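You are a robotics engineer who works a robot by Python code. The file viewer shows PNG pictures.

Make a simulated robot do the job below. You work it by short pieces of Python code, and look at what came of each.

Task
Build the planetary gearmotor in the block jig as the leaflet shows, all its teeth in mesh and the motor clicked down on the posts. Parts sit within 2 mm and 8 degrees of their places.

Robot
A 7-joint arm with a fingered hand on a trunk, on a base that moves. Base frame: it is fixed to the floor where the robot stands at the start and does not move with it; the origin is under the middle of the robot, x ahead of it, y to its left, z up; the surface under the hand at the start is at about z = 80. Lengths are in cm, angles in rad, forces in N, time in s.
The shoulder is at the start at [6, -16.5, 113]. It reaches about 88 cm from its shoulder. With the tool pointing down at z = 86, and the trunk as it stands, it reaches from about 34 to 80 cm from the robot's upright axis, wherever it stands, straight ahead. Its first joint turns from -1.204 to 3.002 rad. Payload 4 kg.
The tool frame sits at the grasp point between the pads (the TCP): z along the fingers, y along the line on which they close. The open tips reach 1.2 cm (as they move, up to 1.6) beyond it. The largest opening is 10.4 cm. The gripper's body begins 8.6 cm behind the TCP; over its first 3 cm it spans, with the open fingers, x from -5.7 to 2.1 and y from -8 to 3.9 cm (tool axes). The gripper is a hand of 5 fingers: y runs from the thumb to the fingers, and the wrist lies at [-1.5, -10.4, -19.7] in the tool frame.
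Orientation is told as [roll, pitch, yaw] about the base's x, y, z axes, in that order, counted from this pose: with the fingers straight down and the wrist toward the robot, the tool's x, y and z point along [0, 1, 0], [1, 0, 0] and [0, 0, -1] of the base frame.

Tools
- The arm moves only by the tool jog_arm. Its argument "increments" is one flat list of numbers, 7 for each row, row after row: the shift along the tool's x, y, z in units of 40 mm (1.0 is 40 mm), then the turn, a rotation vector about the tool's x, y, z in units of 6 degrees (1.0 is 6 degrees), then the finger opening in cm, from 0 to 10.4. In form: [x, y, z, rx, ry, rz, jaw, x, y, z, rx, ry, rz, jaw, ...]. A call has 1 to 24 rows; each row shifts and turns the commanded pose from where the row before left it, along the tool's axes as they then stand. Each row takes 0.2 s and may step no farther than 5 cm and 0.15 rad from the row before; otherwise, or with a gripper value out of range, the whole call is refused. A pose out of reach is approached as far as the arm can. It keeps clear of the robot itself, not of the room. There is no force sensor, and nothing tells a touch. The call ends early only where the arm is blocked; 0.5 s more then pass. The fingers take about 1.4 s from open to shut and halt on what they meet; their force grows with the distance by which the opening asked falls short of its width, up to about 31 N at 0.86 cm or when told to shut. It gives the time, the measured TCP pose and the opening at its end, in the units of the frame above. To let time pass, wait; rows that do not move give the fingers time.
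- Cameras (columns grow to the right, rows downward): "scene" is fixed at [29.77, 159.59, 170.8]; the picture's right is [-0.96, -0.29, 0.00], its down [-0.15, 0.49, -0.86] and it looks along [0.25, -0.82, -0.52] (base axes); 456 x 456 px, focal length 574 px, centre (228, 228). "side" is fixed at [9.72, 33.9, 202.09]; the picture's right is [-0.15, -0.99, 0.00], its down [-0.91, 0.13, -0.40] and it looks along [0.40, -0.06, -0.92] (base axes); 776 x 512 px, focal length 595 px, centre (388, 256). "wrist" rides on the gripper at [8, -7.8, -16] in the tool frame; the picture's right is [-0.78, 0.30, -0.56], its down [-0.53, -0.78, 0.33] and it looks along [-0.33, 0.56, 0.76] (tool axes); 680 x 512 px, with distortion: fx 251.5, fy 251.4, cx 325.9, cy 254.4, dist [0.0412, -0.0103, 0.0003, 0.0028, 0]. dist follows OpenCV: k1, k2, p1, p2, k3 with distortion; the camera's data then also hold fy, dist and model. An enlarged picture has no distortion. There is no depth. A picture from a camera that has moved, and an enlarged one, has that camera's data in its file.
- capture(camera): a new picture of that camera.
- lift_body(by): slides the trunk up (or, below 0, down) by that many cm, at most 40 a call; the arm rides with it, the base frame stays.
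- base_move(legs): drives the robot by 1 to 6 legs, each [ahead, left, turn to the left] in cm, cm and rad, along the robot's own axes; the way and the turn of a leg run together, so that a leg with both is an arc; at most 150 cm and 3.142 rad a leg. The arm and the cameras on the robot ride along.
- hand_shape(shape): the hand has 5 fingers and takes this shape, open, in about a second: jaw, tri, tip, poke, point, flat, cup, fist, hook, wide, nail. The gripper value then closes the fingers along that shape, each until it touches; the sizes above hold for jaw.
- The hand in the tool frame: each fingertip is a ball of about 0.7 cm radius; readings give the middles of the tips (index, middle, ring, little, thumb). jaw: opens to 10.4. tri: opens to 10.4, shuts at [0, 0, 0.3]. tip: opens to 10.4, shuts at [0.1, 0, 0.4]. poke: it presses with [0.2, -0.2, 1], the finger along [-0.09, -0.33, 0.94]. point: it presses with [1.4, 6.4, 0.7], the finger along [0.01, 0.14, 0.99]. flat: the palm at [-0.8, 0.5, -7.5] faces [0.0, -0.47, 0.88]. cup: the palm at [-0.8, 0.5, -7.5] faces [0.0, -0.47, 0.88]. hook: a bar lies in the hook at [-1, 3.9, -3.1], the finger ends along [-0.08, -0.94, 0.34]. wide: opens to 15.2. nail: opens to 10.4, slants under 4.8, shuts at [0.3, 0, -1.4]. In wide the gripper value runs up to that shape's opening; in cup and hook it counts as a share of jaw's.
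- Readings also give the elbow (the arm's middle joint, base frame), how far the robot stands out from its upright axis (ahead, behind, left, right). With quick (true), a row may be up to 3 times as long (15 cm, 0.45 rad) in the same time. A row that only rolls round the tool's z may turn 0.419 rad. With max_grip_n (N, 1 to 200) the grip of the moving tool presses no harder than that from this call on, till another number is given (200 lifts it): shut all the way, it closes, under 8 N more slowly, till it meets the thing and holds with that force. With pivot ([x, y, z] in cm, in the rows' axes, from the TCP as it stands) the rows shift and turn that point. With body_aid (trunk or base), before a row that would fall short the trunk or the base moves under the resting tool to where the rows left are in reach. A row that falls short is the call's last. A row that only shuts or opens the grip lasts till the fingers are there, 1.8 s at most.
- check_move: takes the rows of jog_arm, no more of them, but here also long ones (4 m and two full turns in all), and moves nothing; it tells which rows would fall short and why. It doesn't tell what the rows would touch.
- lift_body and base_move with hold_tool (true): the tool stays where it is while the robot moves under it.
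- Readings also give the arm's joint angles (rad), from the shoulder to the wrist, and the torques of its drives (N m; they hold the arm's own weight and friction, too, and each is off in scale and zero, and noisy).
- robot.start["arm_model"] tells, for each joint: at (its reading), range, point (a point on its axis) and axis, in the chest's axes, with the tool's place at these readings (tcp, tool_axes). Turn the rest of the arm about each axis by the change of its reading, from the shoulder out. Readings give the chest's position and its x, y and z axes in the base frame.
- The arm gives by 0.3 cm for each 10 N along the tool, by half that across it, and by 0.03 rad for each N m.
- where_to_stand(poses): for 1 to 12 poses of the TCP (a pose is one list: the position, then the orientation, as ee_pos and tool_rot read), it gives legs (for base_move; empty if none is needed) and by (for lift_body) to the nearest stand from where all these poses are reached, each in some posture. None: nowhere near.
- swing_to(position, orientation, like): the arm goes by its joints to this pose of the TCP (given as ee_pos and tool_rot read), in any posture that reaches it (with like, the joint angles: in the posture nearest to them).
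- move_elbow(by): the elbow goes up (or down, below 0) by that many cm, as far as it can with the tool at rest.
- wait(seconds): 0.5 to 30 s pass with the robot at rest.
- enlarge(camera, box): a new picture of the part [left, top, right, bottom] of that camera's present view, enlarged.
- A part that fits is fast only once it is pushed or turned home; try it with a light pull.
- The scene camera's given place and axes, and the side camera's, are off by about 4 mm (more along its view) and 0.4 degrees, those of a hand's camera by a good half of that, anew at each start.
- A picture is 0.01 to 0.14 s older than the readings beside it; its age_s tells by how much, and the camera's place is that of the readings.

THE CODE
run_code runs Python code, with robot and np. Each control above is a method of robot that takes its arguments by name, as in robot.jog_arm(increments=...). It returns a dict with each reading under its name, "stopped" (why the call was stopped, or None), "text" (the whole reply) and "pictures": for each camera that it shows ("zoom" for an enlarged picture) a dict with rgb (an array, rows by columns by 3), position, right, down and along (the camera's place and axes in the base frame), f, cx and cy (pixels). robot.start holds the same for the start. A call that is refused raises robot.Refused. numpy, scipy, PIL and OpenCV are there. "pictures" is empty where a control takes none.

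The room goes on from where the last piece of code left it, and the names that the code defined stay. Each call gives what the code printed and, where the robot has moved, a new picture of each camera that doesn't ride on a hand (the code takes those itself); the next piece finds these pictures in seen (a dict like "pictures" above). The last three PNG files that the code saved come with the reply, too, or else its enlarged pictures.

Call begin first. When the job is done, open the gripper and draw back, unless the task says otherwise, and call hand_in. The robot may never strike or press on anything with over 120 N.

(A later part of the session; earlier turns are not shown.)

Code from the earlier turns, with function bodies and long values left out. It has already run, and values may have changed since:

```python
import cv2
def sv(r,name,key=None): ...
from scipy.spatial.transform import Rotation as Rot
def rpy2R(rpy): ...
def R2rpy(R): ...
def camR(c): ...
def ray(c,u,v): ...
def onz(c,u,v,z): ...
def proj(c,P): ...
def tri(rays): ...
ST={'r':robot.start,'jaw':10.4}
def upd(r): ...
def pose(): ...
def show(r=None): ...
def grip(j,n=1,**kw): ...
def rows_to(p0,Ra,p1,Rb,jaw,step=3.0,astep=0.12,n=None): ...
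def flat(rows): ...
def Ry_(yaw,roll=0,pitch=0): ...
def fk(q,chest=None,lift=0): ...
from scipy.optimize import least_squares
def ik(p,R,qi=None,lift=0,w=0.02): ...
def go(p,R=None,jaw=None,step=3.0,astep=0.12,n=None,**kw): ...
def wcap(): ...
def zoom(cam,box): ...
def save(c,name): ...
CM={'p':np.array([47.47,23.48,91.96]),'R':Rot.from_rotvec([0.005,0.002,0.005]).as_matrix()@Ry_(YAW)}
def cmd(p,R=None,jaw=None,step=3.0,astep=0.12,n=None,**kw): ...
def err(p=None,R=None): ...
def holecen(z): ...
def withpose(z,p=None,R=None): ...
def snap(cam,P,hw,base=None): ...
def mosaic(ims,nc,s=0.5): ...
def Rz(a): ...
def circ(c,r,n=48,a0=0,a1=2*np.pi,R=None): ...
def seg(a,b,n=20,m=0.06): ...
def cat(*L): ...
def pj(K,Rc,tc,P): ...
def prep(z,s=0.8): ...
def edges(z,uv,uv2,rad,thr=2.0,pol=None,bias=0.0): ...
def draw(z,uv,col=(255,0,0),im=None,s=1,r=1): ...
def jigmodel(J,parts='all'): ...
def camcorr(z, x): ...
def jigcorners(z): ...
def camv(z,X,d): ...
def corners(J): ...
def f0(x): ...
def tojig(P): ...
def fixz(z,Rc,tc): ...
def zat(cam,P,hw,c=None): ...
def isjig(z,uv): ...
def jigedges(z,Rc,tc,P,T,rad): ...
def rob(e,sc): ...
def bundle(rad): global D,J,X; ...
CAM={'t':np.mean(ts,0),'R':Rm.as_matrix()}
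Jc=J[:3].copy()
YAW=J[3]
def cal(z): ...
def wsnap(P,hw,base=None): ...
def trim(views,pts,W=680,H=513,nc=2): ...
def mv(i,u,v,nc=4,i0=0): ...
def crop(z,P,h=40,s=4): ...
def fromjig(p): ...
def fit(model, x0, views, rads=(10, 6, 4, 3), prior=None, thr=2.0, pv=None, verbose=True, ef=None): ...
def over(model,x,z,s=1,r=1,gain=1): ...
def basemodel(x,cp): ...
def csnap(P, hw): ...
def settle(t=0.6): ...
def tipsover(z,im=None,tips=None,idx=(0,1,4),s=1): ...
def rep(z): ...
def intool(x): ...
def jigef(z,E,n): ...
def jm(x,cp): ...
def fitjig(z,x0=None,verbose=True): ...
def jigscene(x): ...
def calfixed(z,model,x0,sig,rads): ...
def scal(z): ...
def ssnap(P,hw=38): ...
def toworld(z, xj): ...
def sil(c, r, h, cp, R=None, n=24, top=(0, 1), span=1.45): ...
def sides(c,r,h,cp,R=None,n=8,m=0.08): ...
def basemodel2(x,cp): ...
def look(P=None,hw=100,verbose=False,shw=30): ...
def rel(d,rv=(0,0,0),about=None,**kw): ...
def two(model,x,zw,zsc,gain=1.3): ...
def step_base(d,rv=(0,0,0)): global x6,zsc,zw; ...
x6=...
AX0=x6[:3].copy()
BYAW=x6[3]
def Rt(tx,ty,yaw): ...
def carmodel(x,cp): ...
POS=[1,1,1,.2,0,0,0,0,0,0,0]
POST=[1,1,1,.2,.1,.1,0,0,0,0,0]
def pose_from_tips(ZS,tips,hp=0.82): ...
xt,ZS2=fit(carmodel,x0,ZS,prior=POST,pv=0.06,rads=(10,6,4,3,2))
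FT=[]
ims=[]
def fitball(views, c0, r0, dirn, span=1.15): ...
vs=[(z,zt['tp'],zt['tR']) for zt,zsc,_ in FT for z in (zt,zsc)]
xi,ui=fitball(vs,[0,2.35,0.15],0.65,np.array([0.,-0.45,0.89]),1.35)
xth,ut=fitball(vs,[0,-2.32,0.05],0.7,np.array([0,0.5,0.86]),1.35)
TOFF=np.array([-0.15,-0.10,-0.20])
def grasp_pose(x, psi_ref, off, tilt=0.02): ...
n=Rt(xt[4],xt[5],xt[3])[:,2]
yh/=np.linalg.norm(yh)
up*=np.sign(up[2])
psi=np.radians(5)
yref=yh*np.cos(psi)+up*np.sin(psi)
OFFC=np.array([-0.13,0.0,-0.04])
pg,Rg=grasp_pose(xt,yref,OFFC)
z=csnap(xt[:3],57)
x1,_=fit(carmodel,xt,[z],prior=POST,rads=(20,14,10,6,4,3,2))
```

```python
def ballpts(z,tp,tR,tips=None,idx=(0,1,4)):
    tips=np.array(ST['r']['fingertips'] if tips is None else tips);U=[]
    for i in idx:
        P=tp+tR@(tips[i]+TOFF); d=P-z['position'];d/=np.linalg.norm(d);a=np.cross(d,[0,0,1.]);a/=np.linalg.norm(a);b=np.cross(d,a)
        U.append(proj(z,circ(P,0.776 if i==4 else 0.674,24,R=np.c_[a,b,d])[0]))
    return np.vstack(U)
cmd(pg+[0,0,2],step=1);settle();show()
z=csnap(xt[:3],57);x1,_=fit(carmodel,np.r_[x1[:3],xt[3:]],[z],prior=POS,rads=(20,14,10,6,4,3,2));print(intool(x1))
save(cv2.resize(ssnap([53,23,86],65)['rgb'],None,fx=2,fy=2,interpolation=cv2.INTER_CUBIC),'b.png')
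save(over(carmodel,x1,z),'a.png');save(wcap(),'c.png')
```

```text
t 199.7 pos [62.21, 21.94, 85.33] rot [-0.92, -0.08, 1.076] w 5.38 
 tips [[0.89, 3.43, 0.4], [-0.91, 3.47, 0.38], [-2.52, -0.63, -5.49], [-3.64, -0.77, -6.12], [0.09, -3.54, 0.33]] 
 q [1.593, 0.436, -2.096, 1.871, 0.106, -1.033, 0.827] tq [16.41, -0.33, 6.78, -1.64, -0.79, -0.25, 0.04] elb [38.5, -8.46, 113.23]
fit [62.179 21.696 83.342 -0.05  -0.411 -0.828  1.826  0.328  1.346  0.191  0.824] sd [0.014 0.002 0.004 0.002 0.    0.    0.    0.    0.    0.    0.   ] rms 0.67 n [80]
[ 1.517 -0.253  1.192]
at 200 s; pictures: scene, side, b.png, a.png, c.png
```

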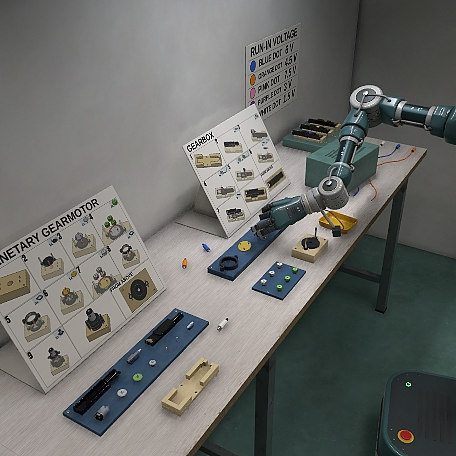

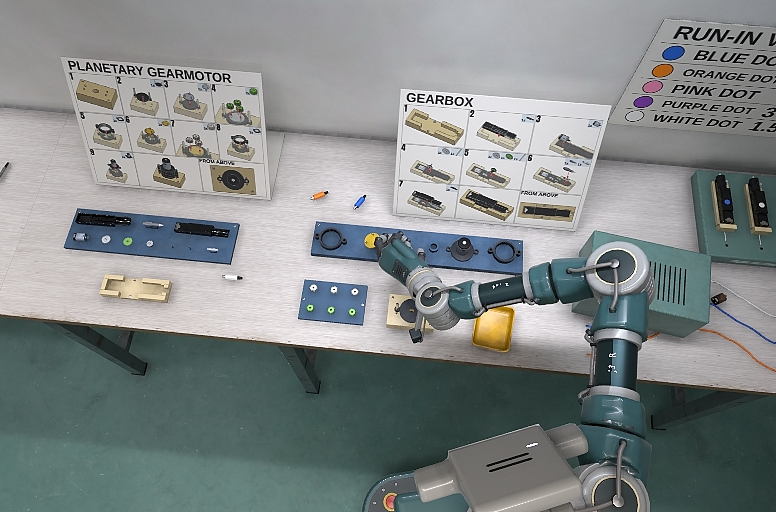

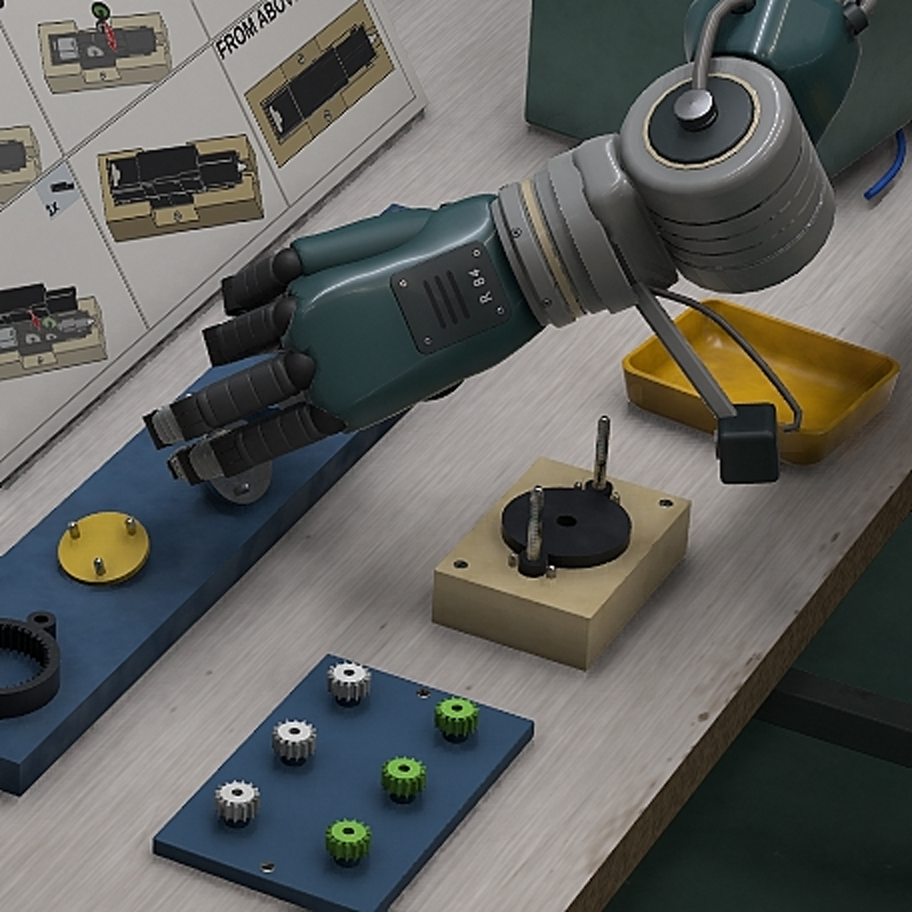

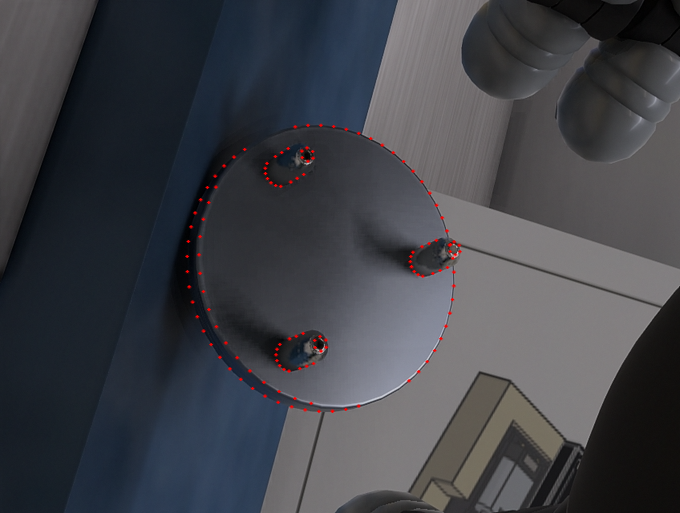

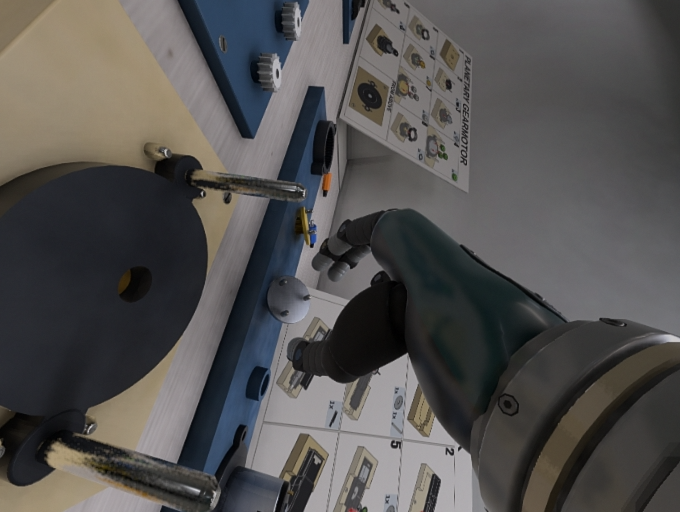

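```python
PL=AX0+Rz(BYAW)@[0,3.1,3.25];PR=AX0+Rz(BYAW)@[0,-3.1,3.25]
print(Rg.T@(PL-pg),Rg.T@(PR-pg))
w=wcap()
a=zoom('wrist',[225,20,325,95]);b=zoom('wrist',[260,190,360,265]);c=zoom('wrist',[240,150,340,225]);d=zoom('wrist',[280,110,380,185])
save(mosaic([a,b,c,d],2,1),'b.png')
p1,_=grasp_pose(x1,yref,OFFC);cmd(p1+[0,0,0.4],step=0.8);settle()
z=csnap(xt[:3],57);x1,_=fit(carmodel,x1,[z],prior=POS,rads=(14,10,6,4,3,2));print(intool(x1))
p1,_=grasp_pose(x1,yref,OFFC);cmd(p1,step=0.4);settle();show()
z=csnap(xt[:3],57);x1,_=fit(carmodel,x1,[z],prior=POS,rads=(14,10,6,4,3,2));print(intool(x1))
zsc=ssnap(xt[:3],19);tp=CM['p']+xt[:3]-x1[:3]
save(np.hstack([draw(z,ballpts(z,CM['p'],CM['R']),(0,255,0),over(carmodel,x1,z,gain=1.3)),draw(zsc,ballpts(zsc,tp,CM['R']),(0,255,0),over(carmodel,xt,zsc,s=513/456,gain=1.3),s=513/456)]),'a.png')
```

```text
[  5.047  -2.625 -12.659] [  3.791  -8.637 -11.813]
fit [62.148 21.76  83.364 -0.05  -0.411 -0.828  1.826  0.328  1.346  0.191  0.824] sd [0.015 0.002 0.003 0.002 0.    0.    0.    0.    0.    0.    0.   ] rms 0.71 n [85]
[0.208 0.01  0.143]
t 202.5 pos [62.4, 21.91, 83.41] rot [-0.92, -0.08, 1.076] w 5.38 
 tips [[0.89, 3.43, 0.4], [-0.91, 3.47, 0.38], [-2.52, -0.63, -5.49], [-3.64, -0.77, -6.12], [0.09, -3.54, 0.33]] 
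 q [1.543, 0.433, -2.1, 1.836, 0.056, -1.026, 0.843] tq [16.34, 0.19, 6.86, -1.3, -0.81, -0.31, 0.02] elb [38.76, -8.22, 111.59]
fit [62.029 21.808 83.341 -0.049 -0.411 -0.828  1.826  0.328  1.346  0.191  0.824] sd [0.015 0.002 0.003 0.002 0.    0.    0.    0.    0.    0.    0.   ] rms 0.71 n [78]
[-0.036 -0.017 -0.129]
at 202 s; pictures: scene, side, b.png, a.png
```

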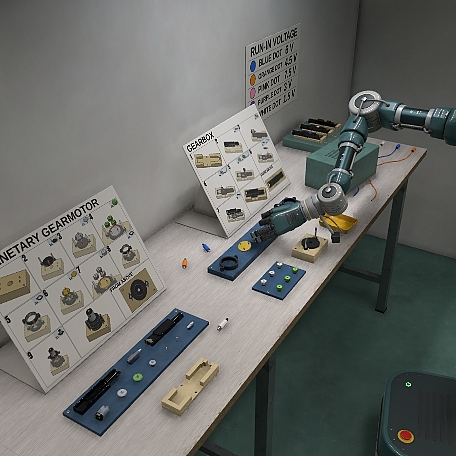

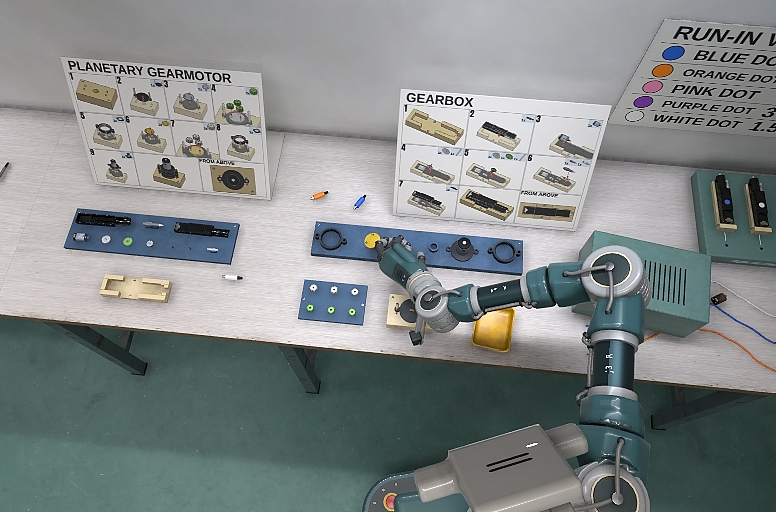

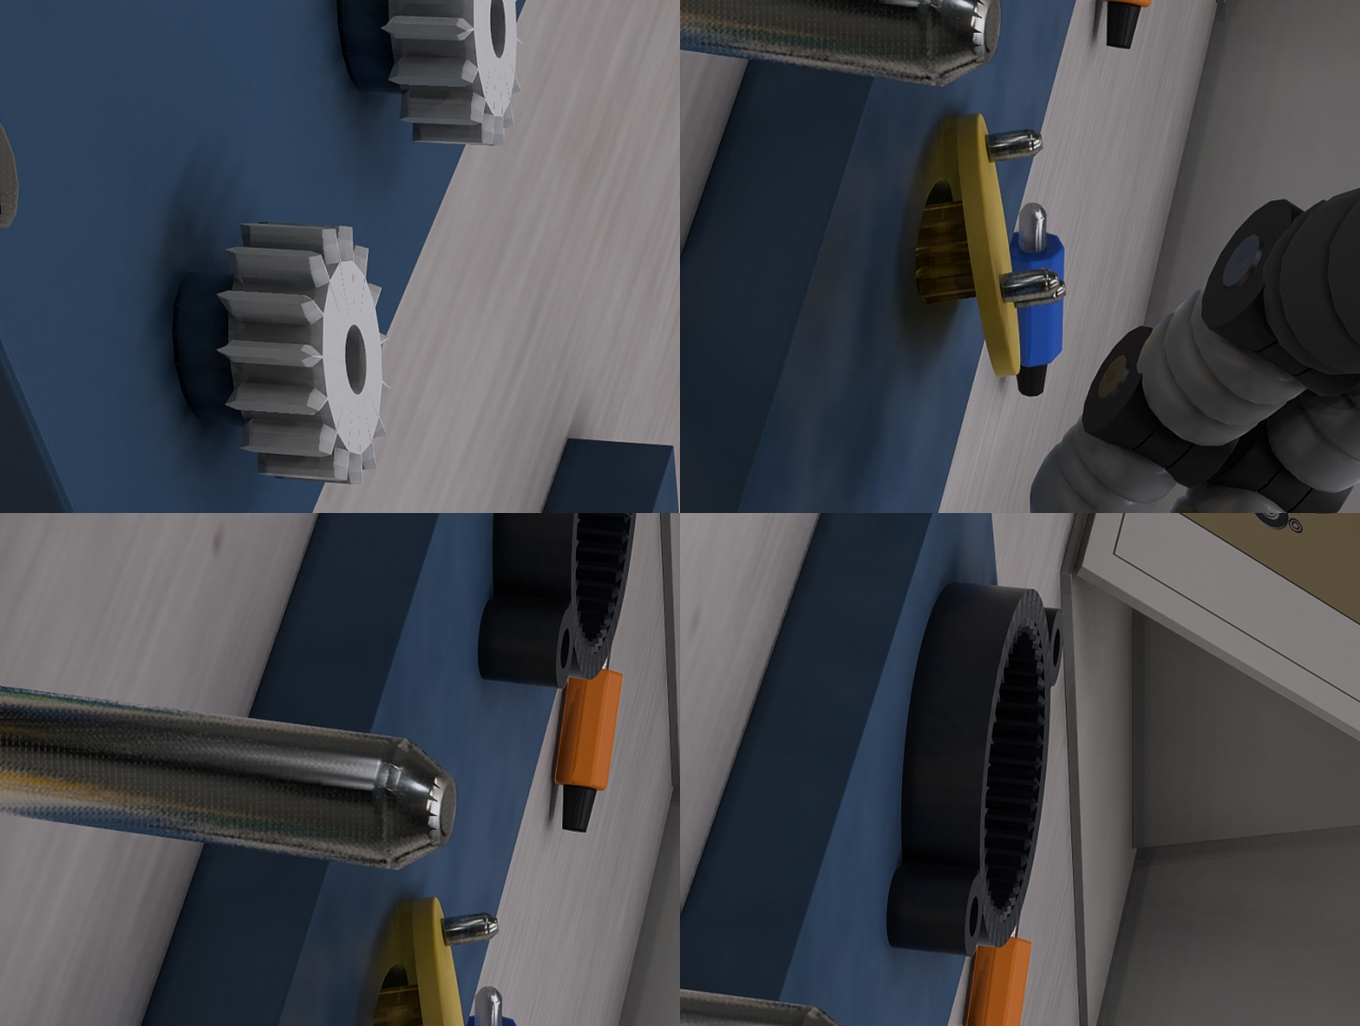

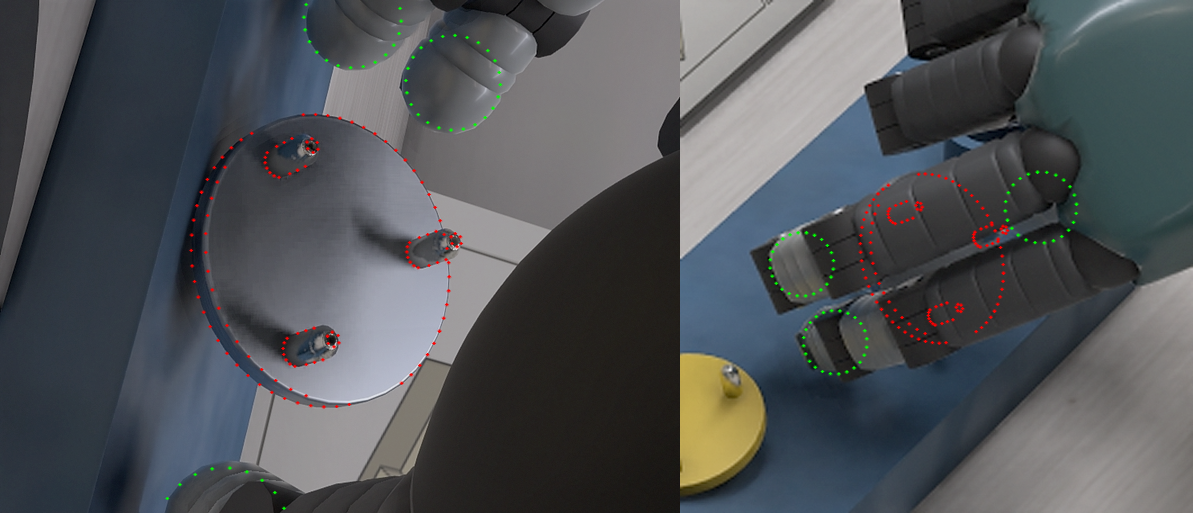

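```python
def mcar(x,prior=POS,hw=57,v=True):
    global z
    z=csnap(x[:3],hw);x,_=fit(carmodel,x,[z],prior=prior,rads=(14,10,6,4,3,2),verbose=False)
    nn=CM['R'].T@Rt(x[4],x[5],x[3])[:,2]
    if v: print('t',ST['r']['time_s'],'w',ST['r']['width'],'intool',intool(x),'axis',nn,'world',x[:6])
    return x
p1,_=grasp_pose(x1,yref,OFFC);cmd(CM['p']+0.8*(p1-CM['p']));settle();x1=mcar(x1)
grip(4.1);settle();x1=mcar(x1)
save(draw(z,ballpts(z,CM['p'],CM['R']),(0,255,0),over(carmodel,x1,z,gain=1.3)),'a.png');show()
```

```text
t 203.3 w 5.38 intool [-0.098  0.028 -0.132] axis [ 0.    0.02 -1.  ] world [61.983 21.865 83.377 -0.051 -0.411 -0.828]
t 205.2 w 4.1 intool [-0.096  0.03  -0.118] axis [ 0.    0.02 -1.  ] world [61.993 21.863 83.369 -0.051 -0.411 -0.828]
t 205.2 pos [62.13, 21.87, 83.31] rot [-0.92, -0.08, 1.076] w 4.1 
 tips [[0.86, 2.77, 0.42], [-0.96, 2.81, 0.35], [-2.52, -0.63, -5.49], [-3.73, -0.85, -6.15], [0.06, -2.8, 0.32]] 
 q [1.541, 0.433, -2.1, 1.838, 0.056, -1.026, 0.843] tq [16.25, -0.05, 6.69, -1.28, -0.82, -0.3, 0.04] elb [38.76, -8.22, 111.59]
at 205 s; pictures: scene, side, a.png
```

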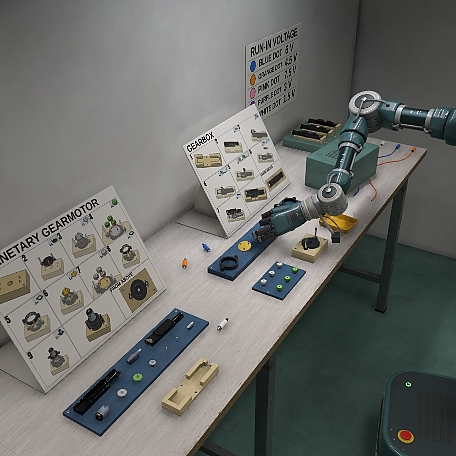

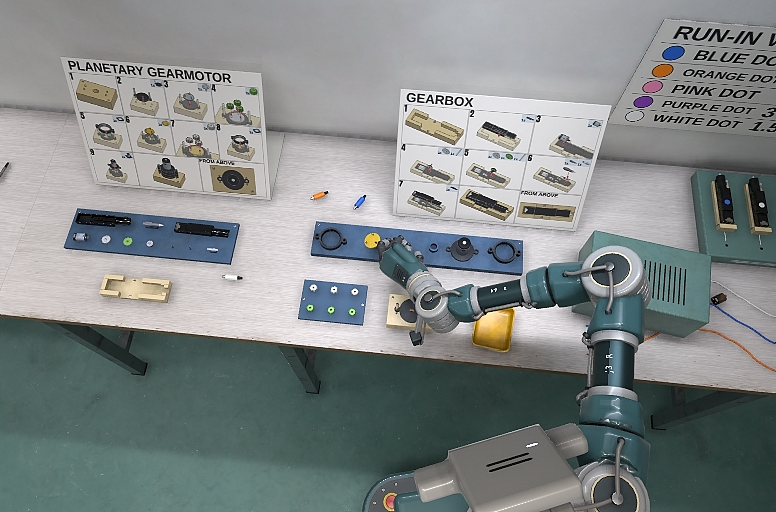

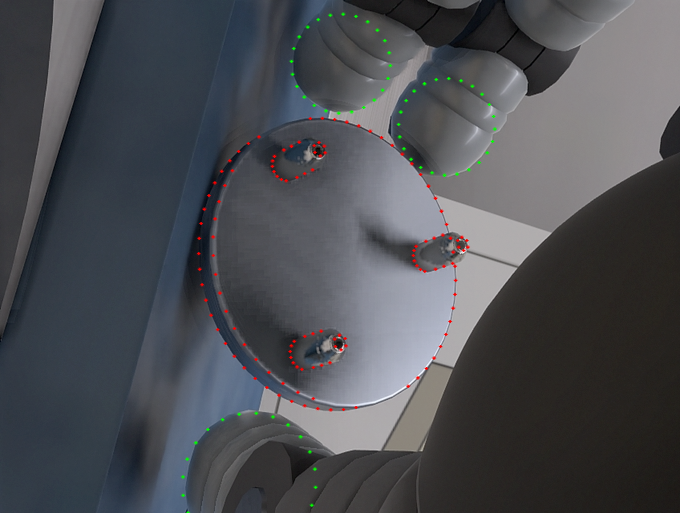

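```python
rel(CM['R']@[0,0,-0.07]);settle();x1=mcar(x1)
grip(0,max_grip_n=3);x1=mcar(x1,POST);show()
for i in range(3): settle(0.8);x1=mcar(x1,POST)
save(draw(z,ballpts(z,CM['p'],CM['R']),(0,255,0),over(carmodel,x1,z,gain=1.3)),'a.png');show()
```

```text
t 206.1 w 4.1 intool [-0.108 -0.026 -0.023] axis [ 0.    0.02 -1.  ] world [61.991 21.801 83.358 -0.049 -0.411 -0.828]
t 207.2 w 3.26 intool [-0.175  0.043  0.027] axis [ 0.011  0.019 -1.   ] world [62.093 21.821 83.387 -0.034 -0.416 -0.838]
t 207.2 pos [62.19, 21.97, 83.33] rot [-0.92, -0.08, 1.076] w 3.26 
 tips [[0.92, 2.33, 0.33], [-0.86, 2.28, 0.44], [-2.63, -0.72, -5.75], [-3.6, -0.81, -6.53], [0.01, -2.39, 0.32]] 
 q [1.541, 0.431, -2.1, 1.84, 0.056, -1.03, 0.843] tq [15.85, -0.1, 6.58, -1.38, -0.66, -0.29, 0.03] elb [38.76, -8.22, 111.59]
t 208.0 w 3.08 intool [-0.164 -0.02   0.028] axis [-0.004  0.01  -1.   ] world [62.058 21.769 83.372 -0.022 -0.399 -0.831]
t 208.8 w 3.14 intool [-0.154 -0.014  0.035] axis [-0.003  0.    -1.   ] world [62.061 21.775 83.361 -0.028 -0.39  -0.837]
t 209.6 w 3.14 intool [-0.151 -0.023  0.022] axis [-0.005  0.009 -1.   ] world [62.046 21.773 83.366 -0.036 -0.398 -0.83 ]
t 209.6 pos [62.18, 21.98, 83.35] rot [-0.922, -0.08, 1.076] w 3.14 
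 tips [[0.95, 2.17, 0.45], [-0.88, 2.19, 0.42], [-2.44, -0.61, -5.97], [-3.56, -0.66, -6.74], [0.15, -2.38, 0.29]] 
 q [1.541, 0.431, -2.1, 1.84, 0.056, -1.03, 0.843] tq [15.56, -0.2, 6.11, -1.24, -0.6, -0.09, 0.09] elb [38.76, -8.22, 111.59]
at 210 s; pictures: scene, side, a.png
```

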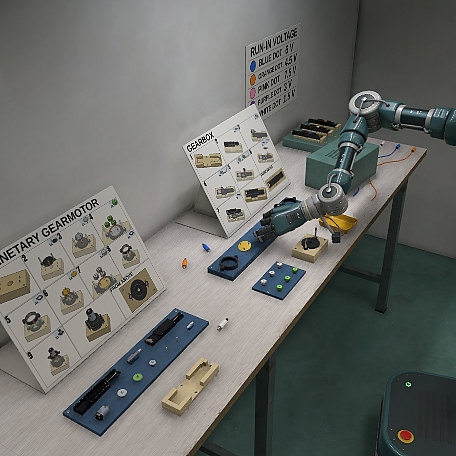

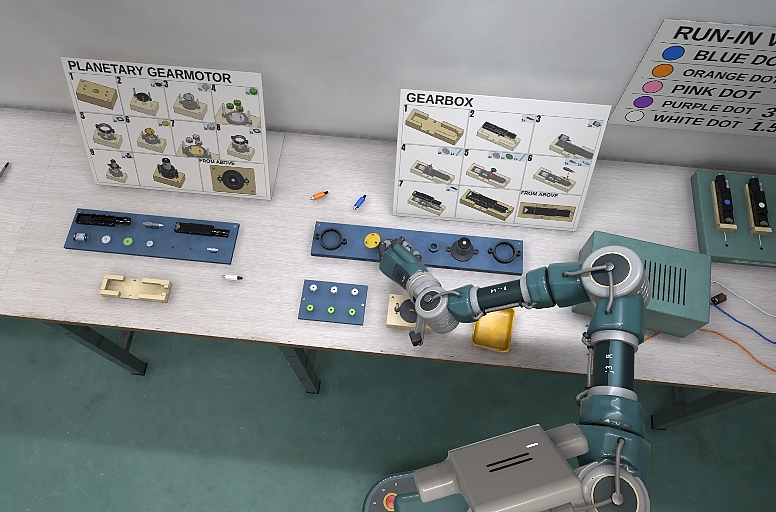

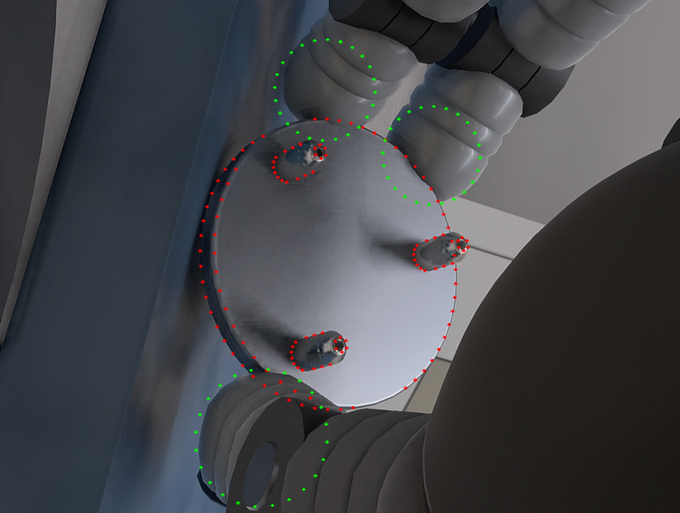

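```python
def mv_car(d,rv=(0,0,0),v=True,**kw):
    global x1
    it=intool(x1);Rin=CM['R'].T@Rt(x1[4],x1[5],x1[3])
    rel(d,rv,**kw);settle(0.5)
    x1=mcar(np.r_[CM['p']+CM['R']@it,R2par(CM['R']@Rin),x1[6:]],POST,v=v)
def R2par(R):
    n=R[:,2];ax=np.cross([0,0,1],n);s=np.linalg.norm(ax);rv=ax/max(s,1e-9)*np.arctan2(s,n[2]);M=Rot.from_rotvec(rv).as_matrix().T@R
    return np.array([np.arctan2(M[1,0],M[0,0]),rv[0],rv[1]])
mv_car(0.2*n+[0,0,0.25],step=0.2)
for i in range(3): settle(1.0);x1=mcar(x1,POST)
save(over(carmodel,x1,z,gain=1.3),'a.png');show()
```

```text
t 211.0 w 3.14 intool [-0.108 -0.022  0.064] axis [-0.02  0.01 -1.  ] world [61.913 21.846 83.677 -0.036 -0.391 -0.817]
t 212.0 w 3.14 intool [-0.091 -0.035  0.026] axis [-0.025  0.007 -1.   ] world [61.871 21.853 83.685 -0.031 -0.385 -0.814]
t 213.0 w 3.14 intool [-0.109 -0.022  0.066] axis [-0.019  0.009 -1.   ] world [61.914 21.845 83.676 -0.034 -0.391 -0.818]
t 214.0 w 3.14 intool [-0.101 -0.025  0.051] axis [-0.02  0.01 -1.  ] world [61.898 21.85  83.679 -0.034 -0.391 -0.816]
t 214.0 pos [62.04, 21.97, 83.74] rot [-0.92, -0.08, 1.076] w 3.14 
 tips [[0.95, 2.17, 0.45], [-0.88, 2.19, 0.42], [-2.43, -0.56, -6.06], [-3.56, -0.66, -6.74], [0.05, -2.32, 0.25]] 
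 q [1.546, 0.435, -2.096, 1.852, 0.063, -1.037, 0.838] tq [16.4, 0.13, 6.9, -1.35, -0.88, -0.29, 0.05] elb [38.57, -8.25, 111.67]
at 214 s; pictures: scene, side, a.png
```

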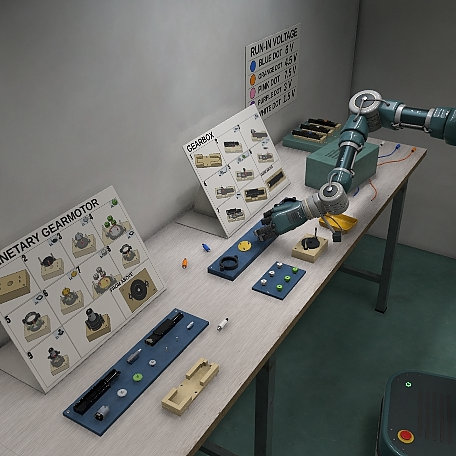

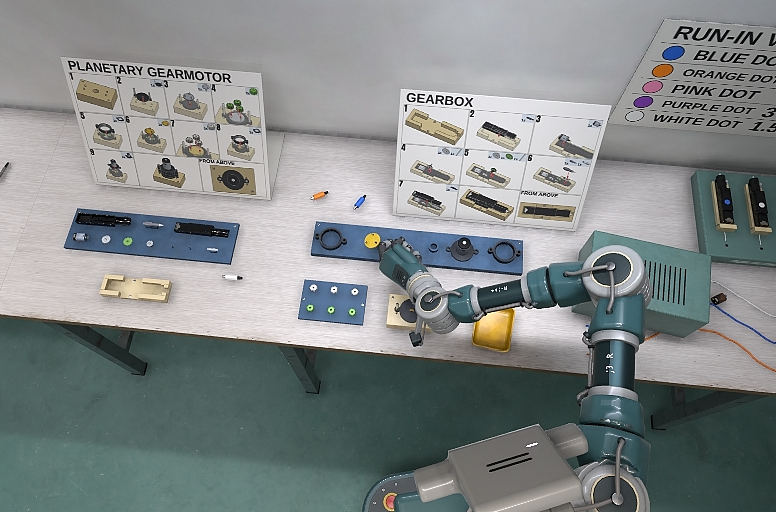

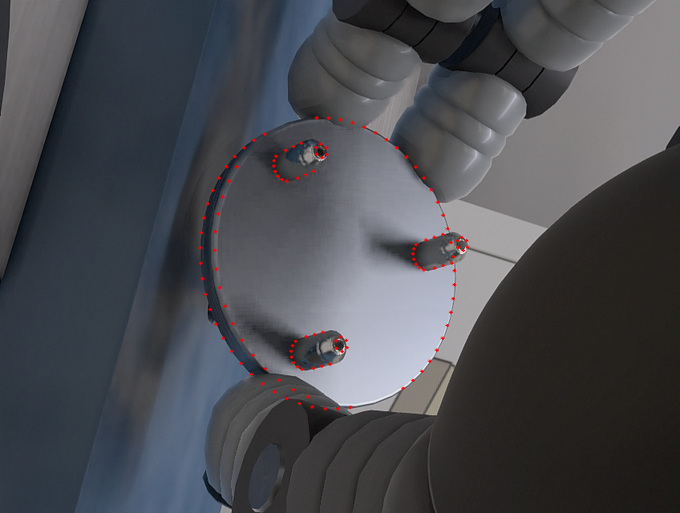

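```python
mv_car([0,0,1.0]+0.3*n,step=0.4);mv_car([0,0,3],step=0.6)
def upright_rv(x): 
    nn=Rt(x[4],x[5],x[3])[:,2];ax=np.cross(nn,[0,0,1.]);s=np.linalg.norm(ax);return ax/max(s,1e-9)*np.arctan2(s,nn[2])
mv_car([0,0,1],upright_rv(x1),astep=0.07);print(R2rpy(CM['R']))
ty=R2rpy(CM['R'])[2];k=np.round((ty-x1[3])/(np.pi/3));dy=BYAW-k*np.pi/3-x1[3];print(dy,ty+dy-YAW)
save(over(carmodel,x1,z,gain=1.3),'a.png');zs=ssnap(CM['p'],19);save(cv2.resize(zs['rgb'],None,fx=2,fy=2,interpolation=cv2.INTER_CUBIC),'b.png')
```

```text
t 215.6 w 3.14 intool [-0.134  0.001  0.119] axis [-0.01   0.011 -1.   ] world [61.762 21.945 84.846 -0.034 -0.398 -0.824]
t 217.5 w 3.14 intool [-0.149  0.014  0.153] axis [-0.007  0.006 -1.   ] world [61.8   21.94  87.84  -0.029 -0.394 -0.83 ]
t 221.2 w 3.14 intool [-0.1   -0.041  0.042] axis [-0.012  0.01  -1.   ] world [61.674 21.944 88.771 -0.032 -0.     0.006]
[-0.007 -0.006  1.029]
-1.279854150162835 0.005729769751859515
at 221 s; pictures: scene, side, a.png, b.png
```

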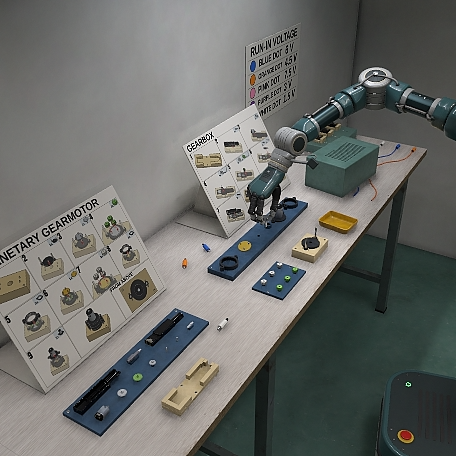

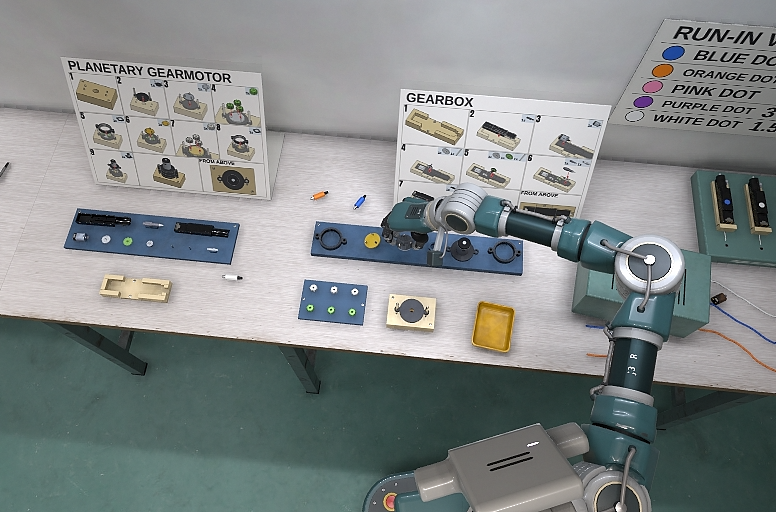

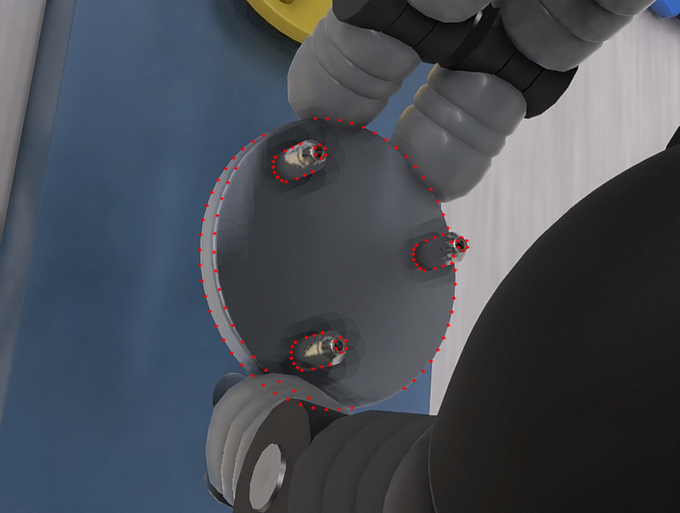

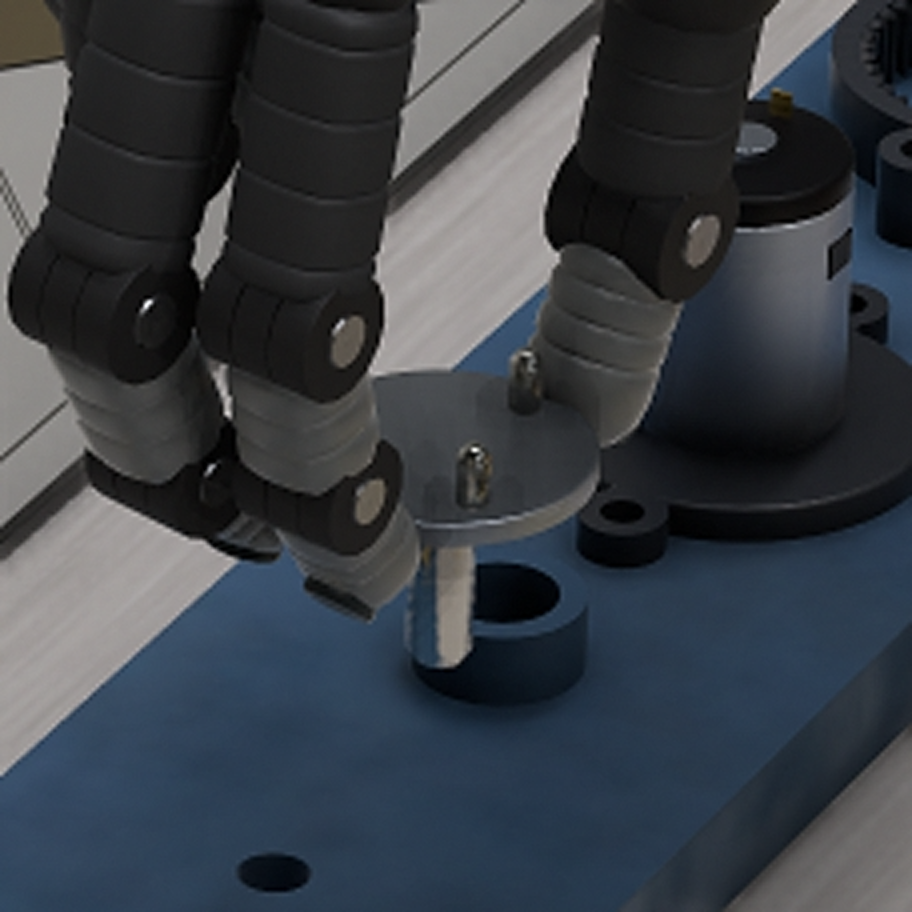

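```python
it=intool(x1);Rin=CM['R'].T@Rt(x1[4],x1[5],x1[3])
Rn=Rz(dy)@CM['R']
cmd(CM['p']+[0,0,2.5],step=1);cmd(np.r_[AX0[:2]-[0.12,0],91.3],Rn,step=1.5,astep=0.1);cmd(np.r_[AX0[:2]-[0.12,0],87.3],step=1);settle();show()
def shaftmodel(x,cp):
    P,T=carmodel(x[:11],cp);R=Rt(x[4],x[5],x[3]);c=x[:3]
    if np.linalg.norm(cp-c)<60: 
        S=cat(*sides(c-R[:,2]*(x[12]-0.5),x[11],0.4,cp,R,4),sil(c,x[11]-0.06,x[12],cp,R,8,span=1.0)[1])
    else: S=cat(*sides(c-R[:,2]*1.45,x[11],x[12]-1.55,cp,R,10),sil(c,x[11]-0.06,x[12],cp,R,8,span=1.0)[1])
    return cat((P,T),S)
zw,zsc=look(Jc+[0,0,2.5],100,shw=24);zw2=toworld(csnap(CM['p']-[0,0,1],57),ST['xj'])
xc=np.r_[zw['tp']+zw['tR']@it,R2par(zw['tR']@Rin),x1[6:],0.385,2.7]
xc,_=fit(shaftmodel,xc,[zw2,zsc],prior=POST+[0.05,0.2],rads=(10,6,4,3,2));print(xc[:3]-AX0,zw['tR'].T@(xc[:3]-zw['tp']))
two(shaftmodel,xc,zw2,zsc)
```

```text
t 227.1 pos [48.46, 22.75, 87.33] rot [-0.01, -0.009, -0.251] w 3.14 
 tips [[0.95, 2.17, 0.45], [-0.88, 2.19, 0.42], [-2.43, -0.56, -6.06], [-3.56, -0.66, -6.74], [0.05, -2.32, 0.25]] 
 q [1.895, 0.293, -2.093, 2.077, 1.04, -1.374, 2.152] tq [15.39, 1.01, 5.98, -2.81, -0.67, -0.4, -0.02] elb [38.69, -3.72, 122.68]
fit [48.5   22.594 87.416 -1.315  0.007  0.005  1.826  0.328  1.346  0.191  0.824  0.324  2.916] sd [0.002 0.004 0.005 0.002 0.002 0.001 0.    0.    0.    0.    0.    0.005 0.01 ] rms 0.69 n [84, 82]
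[0.056 0.07  4.002] [-0.085 -0.052  0.038]
at 227 s; pictures: scene, side, a.png
```

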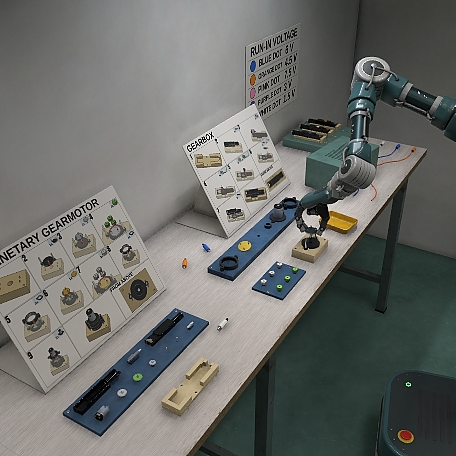

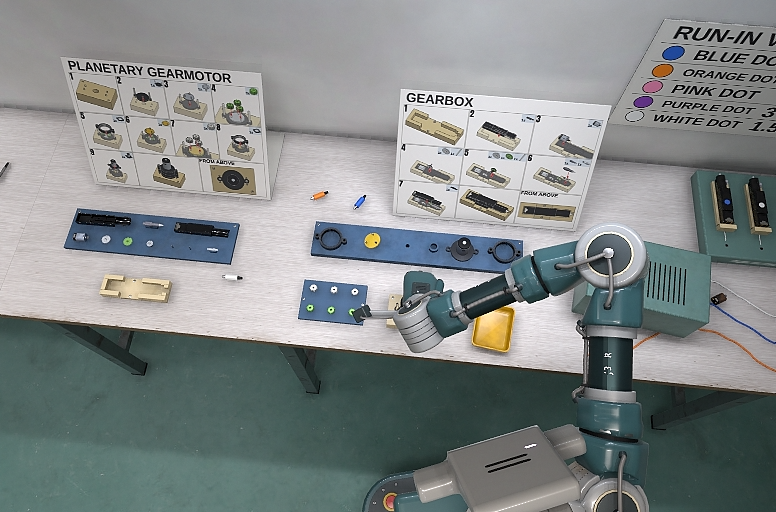

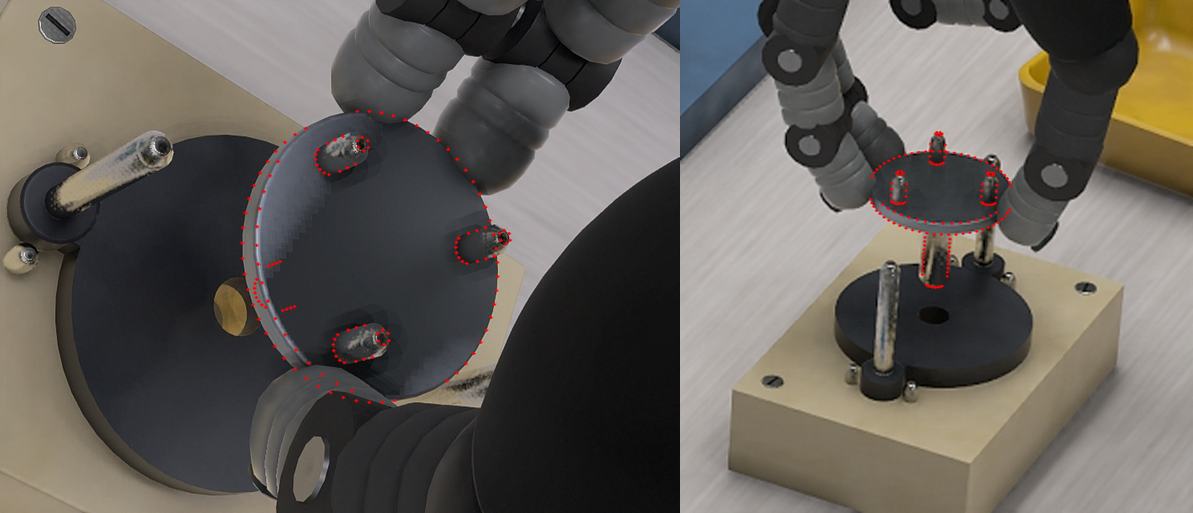

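```python
xc[11]=0.37
def obs_shaft(d):
    global xc,zw2,zsc
    zw,zsc=look(Jc+[0,0,2.5],100,shw=24);zw2=toworld(csnap(CM['p']-[0,0,1],57),ST['xj'])
    xc[:3]+=d
    xc,_=fit(shaftmodel,xc,[zw2,zsc],prior=POST+[0,0],rads=(8,6,4,3,2),verbose=False)
    tip=xc[:3]-Rt(xc[4],xc[5],xc[3])[:,2]*xc[12]
    print('top',xc[:3]-AX0,'tip',tip-AX0,'tilt',xc[3:6],'intool',zw['tR'].T@(xc[:3]-zw['tp']),ST['r']['width'],ST['r']['joint torques']);return tip-AX0
d=np.array([-0.04,-0.09,-0.6]);rel(d,step=0.3);settle();e=obs_shaft(d)
d=np.r_[-0.9*e[:2],0.18-e[2]];rel(d,step=0.3);settle();e=obs_shaft(d)
two(shaftmodel,xc,zw2,zsc)
```

```text
top [-0.032 -0.015  3.389] tip [-0.046  0.005  0.473] tilt [-1.315  0.007  0.005] intool [-0.086 -0.052  0.042] 3.14 [15.25, 0.72, 5.92, -2.66, -0.64, -0.44, -0.01]
top [-0.005 -0.027  3.035] tip [-0.019 -0.005  0.119] tilt [-1.316  0.007  0.005] intool [-0.078 -0.058  0.026] 3.14 [15.36, 0.83, 5.98, -2.71, -0.62, -0.42, 0.0]
at 230 s; pictures: scene, side, a.png
```

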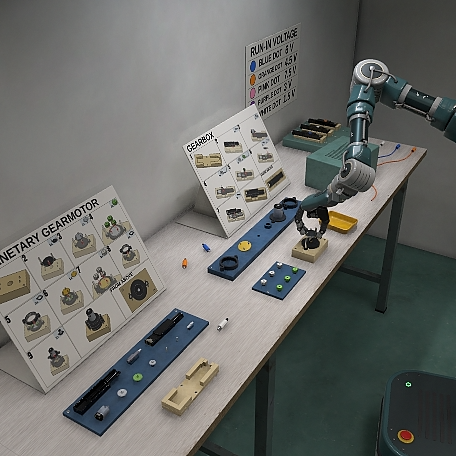

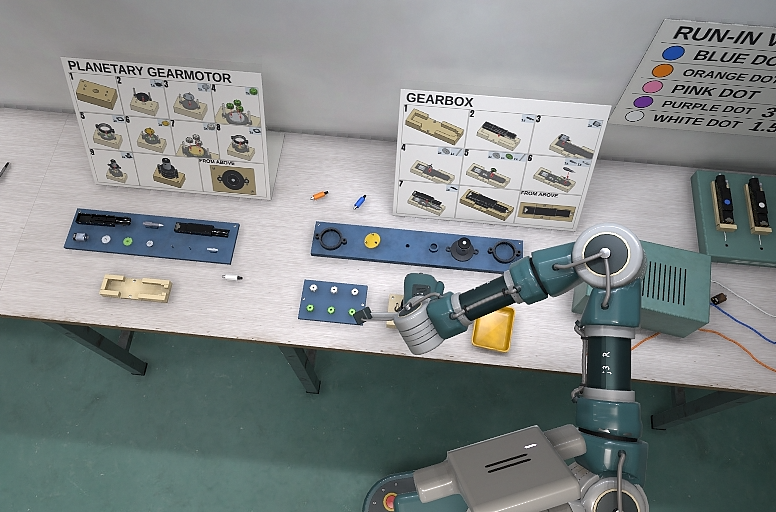

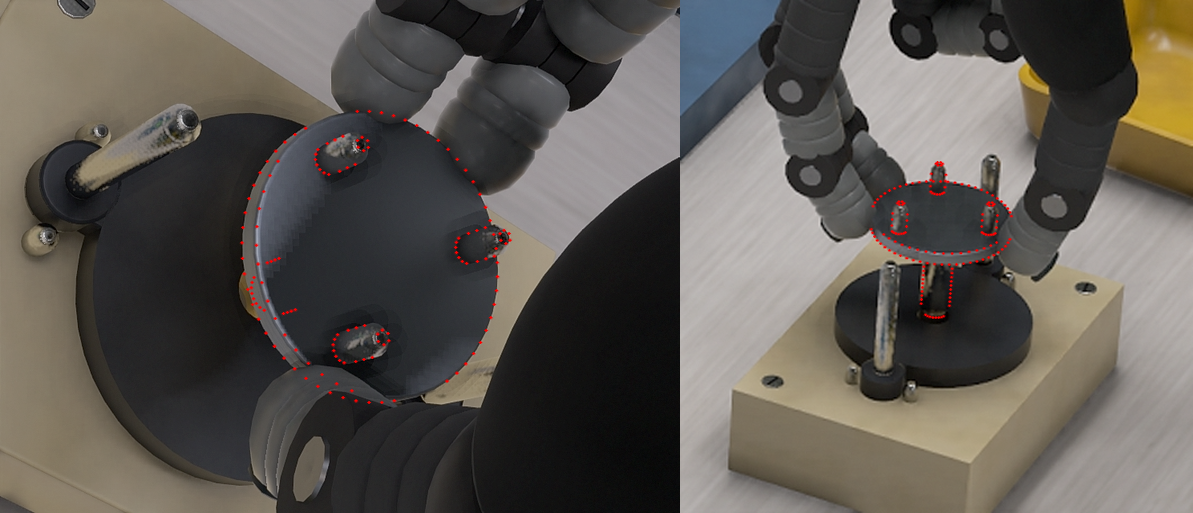

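```python
def shaftmodel(x,cp): return carmodel(x[:11],cp)
for dz in [0.2,0.25,0.5,0.55,0.5]:
    top=xc[:3]-AX0; z0=top[2]
    d=np.r_[-0.6*top[:2],-dz];rel(d,step=0.25);settle(0.5);e=obs_shaft(d)
    if abs(xc[2]-AX0[2]-(z0-dz))>0.13 or np.hypot(xc[4],xc[5])>0.06: print('halt');break
two(shaftmodel,xc,zw2,zsc)
```

```text
top [ 0.066 -0.025  2.88 ] tip [ 0.05  -0.004 -0.036] tilt [-1.316  0.007  0.006] intool [-0.083 -0.053  0.035] 3.14 [15.11, 0.17, 5.86, -2.82, -0.62, -0.38, -0.03]
top [ 0.001 -0.06   2.588] tip [ 0.01  -0.008 -0.327] tilt [-1.313  0.018 -0.003] intool [-0.084 -0.056  0.037] 3.14 [15.03, 1.03, 5.7, -2.87, -0.61, -0.44, 0.03]
top [-0.009 -0.018  2.066] tip [-0.017  0.009 -0.849] tilt [-1.316  0.009  0.003] intool [-0.08  -0.053  0.037] 3.14 [15.42, 0.69, 5.8, -2.57, -0.64, -0.37, -0.03]
top [ 0.002 -0.036  1.631] tip [ 0.006  0.009 -1.284] tilt [-1.313  0.015 -0.001] intool [-0.079 -0.058  0.035] 3.14 [15.16, 0.73, 5.74, -2.5, -0.59, -0.4, -0.02]
top [0.086 0.069 1.007] tip [ 0.081  0.093 -1.908] tilt [-1.314  0.008  0.002] intool [-0.081 -0.056  0.039] 3.14 [15.69, 0.45, 5.85, -2.35, -0.61, -0.41, 0.0]
at 236 s; pictures: scene, side, a.png
```

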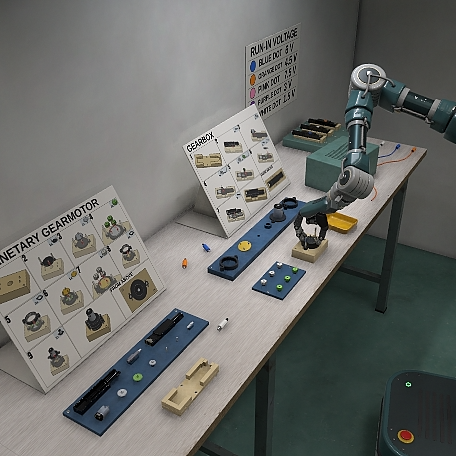

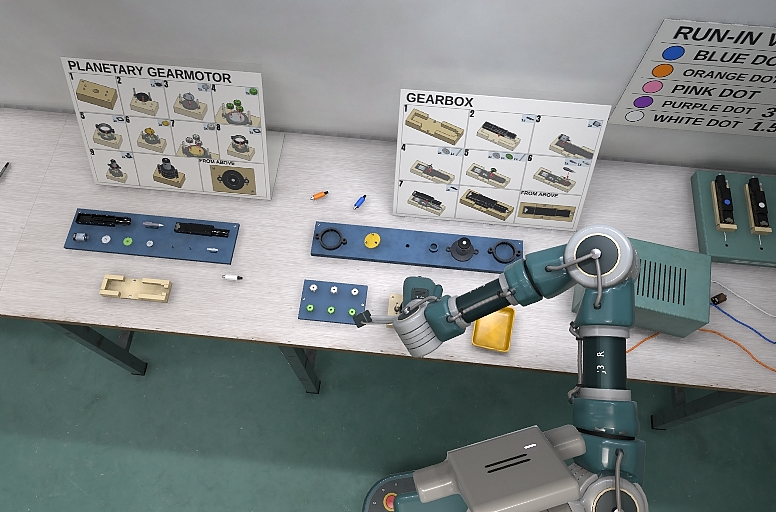

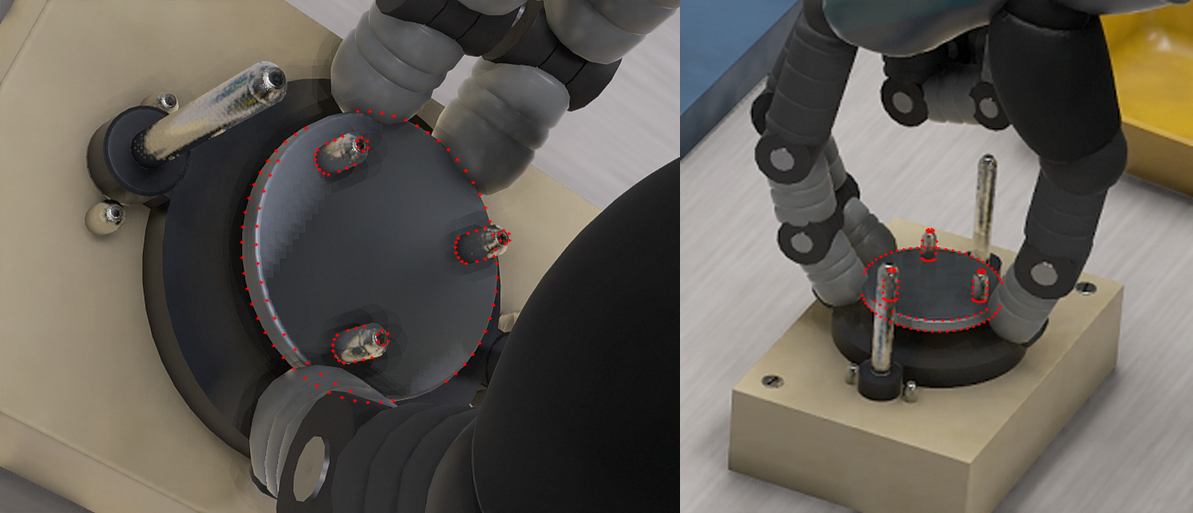

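```python
rel([-0.05,-0.04,-0.05]);settle(0.5);grip(3.7);grip(4.6);settle()
rel([0,0,4],step=1.2);cmd(Jc+[0,-2.5,6.8],Ry_(YAW),jaw=8);settle()
zw,zsc=look(Jc+[0,0,1],90,shw=24);zw2=toworld(csnap(Jc+[0,0,1],57),ST['xj'])
xc1,_=fit(carmodel,np.r_[AX0+[0,0,0.35],xc[3],0,0,xc[6:11]],[zw2,zsc],prior=POST,rads=(10,6,4,3,2));print(xc1[:3]-AX0)
x6,_=fit(basemodel2,x6,[zw,zsc],prior=[1,1,1,.1,.1,.1,0.0,0,0.0],rads=(8,6,4,3,2));print(x6[:3]-AX0)
two(carmodel,xc1,zw2,zsc)
```

```text
fit [48.44  22.536 83.678 -1.326 -0.014 -0.006  1.826  0.328  1.346  0.191  0.824] sd [0.002 0.002 0.005 0.002 0.002 0.003 0.    0.    0.    0.    0.   ] rms 0.69 n [75, 69]
[-0.004  0.012  0.264]
fit [48.45  22.53  83.406 -0.259  0.004  0.005  0.999  3.25   0.233] sd [0.002 0.003 0.005 0.001 0.001 0.002 0.    0.    0.   ] rms 0.56 n [88, 80]
[ 0.005  0.006 -0.008]
at 243 s; pictures: scene, side, a.png
```

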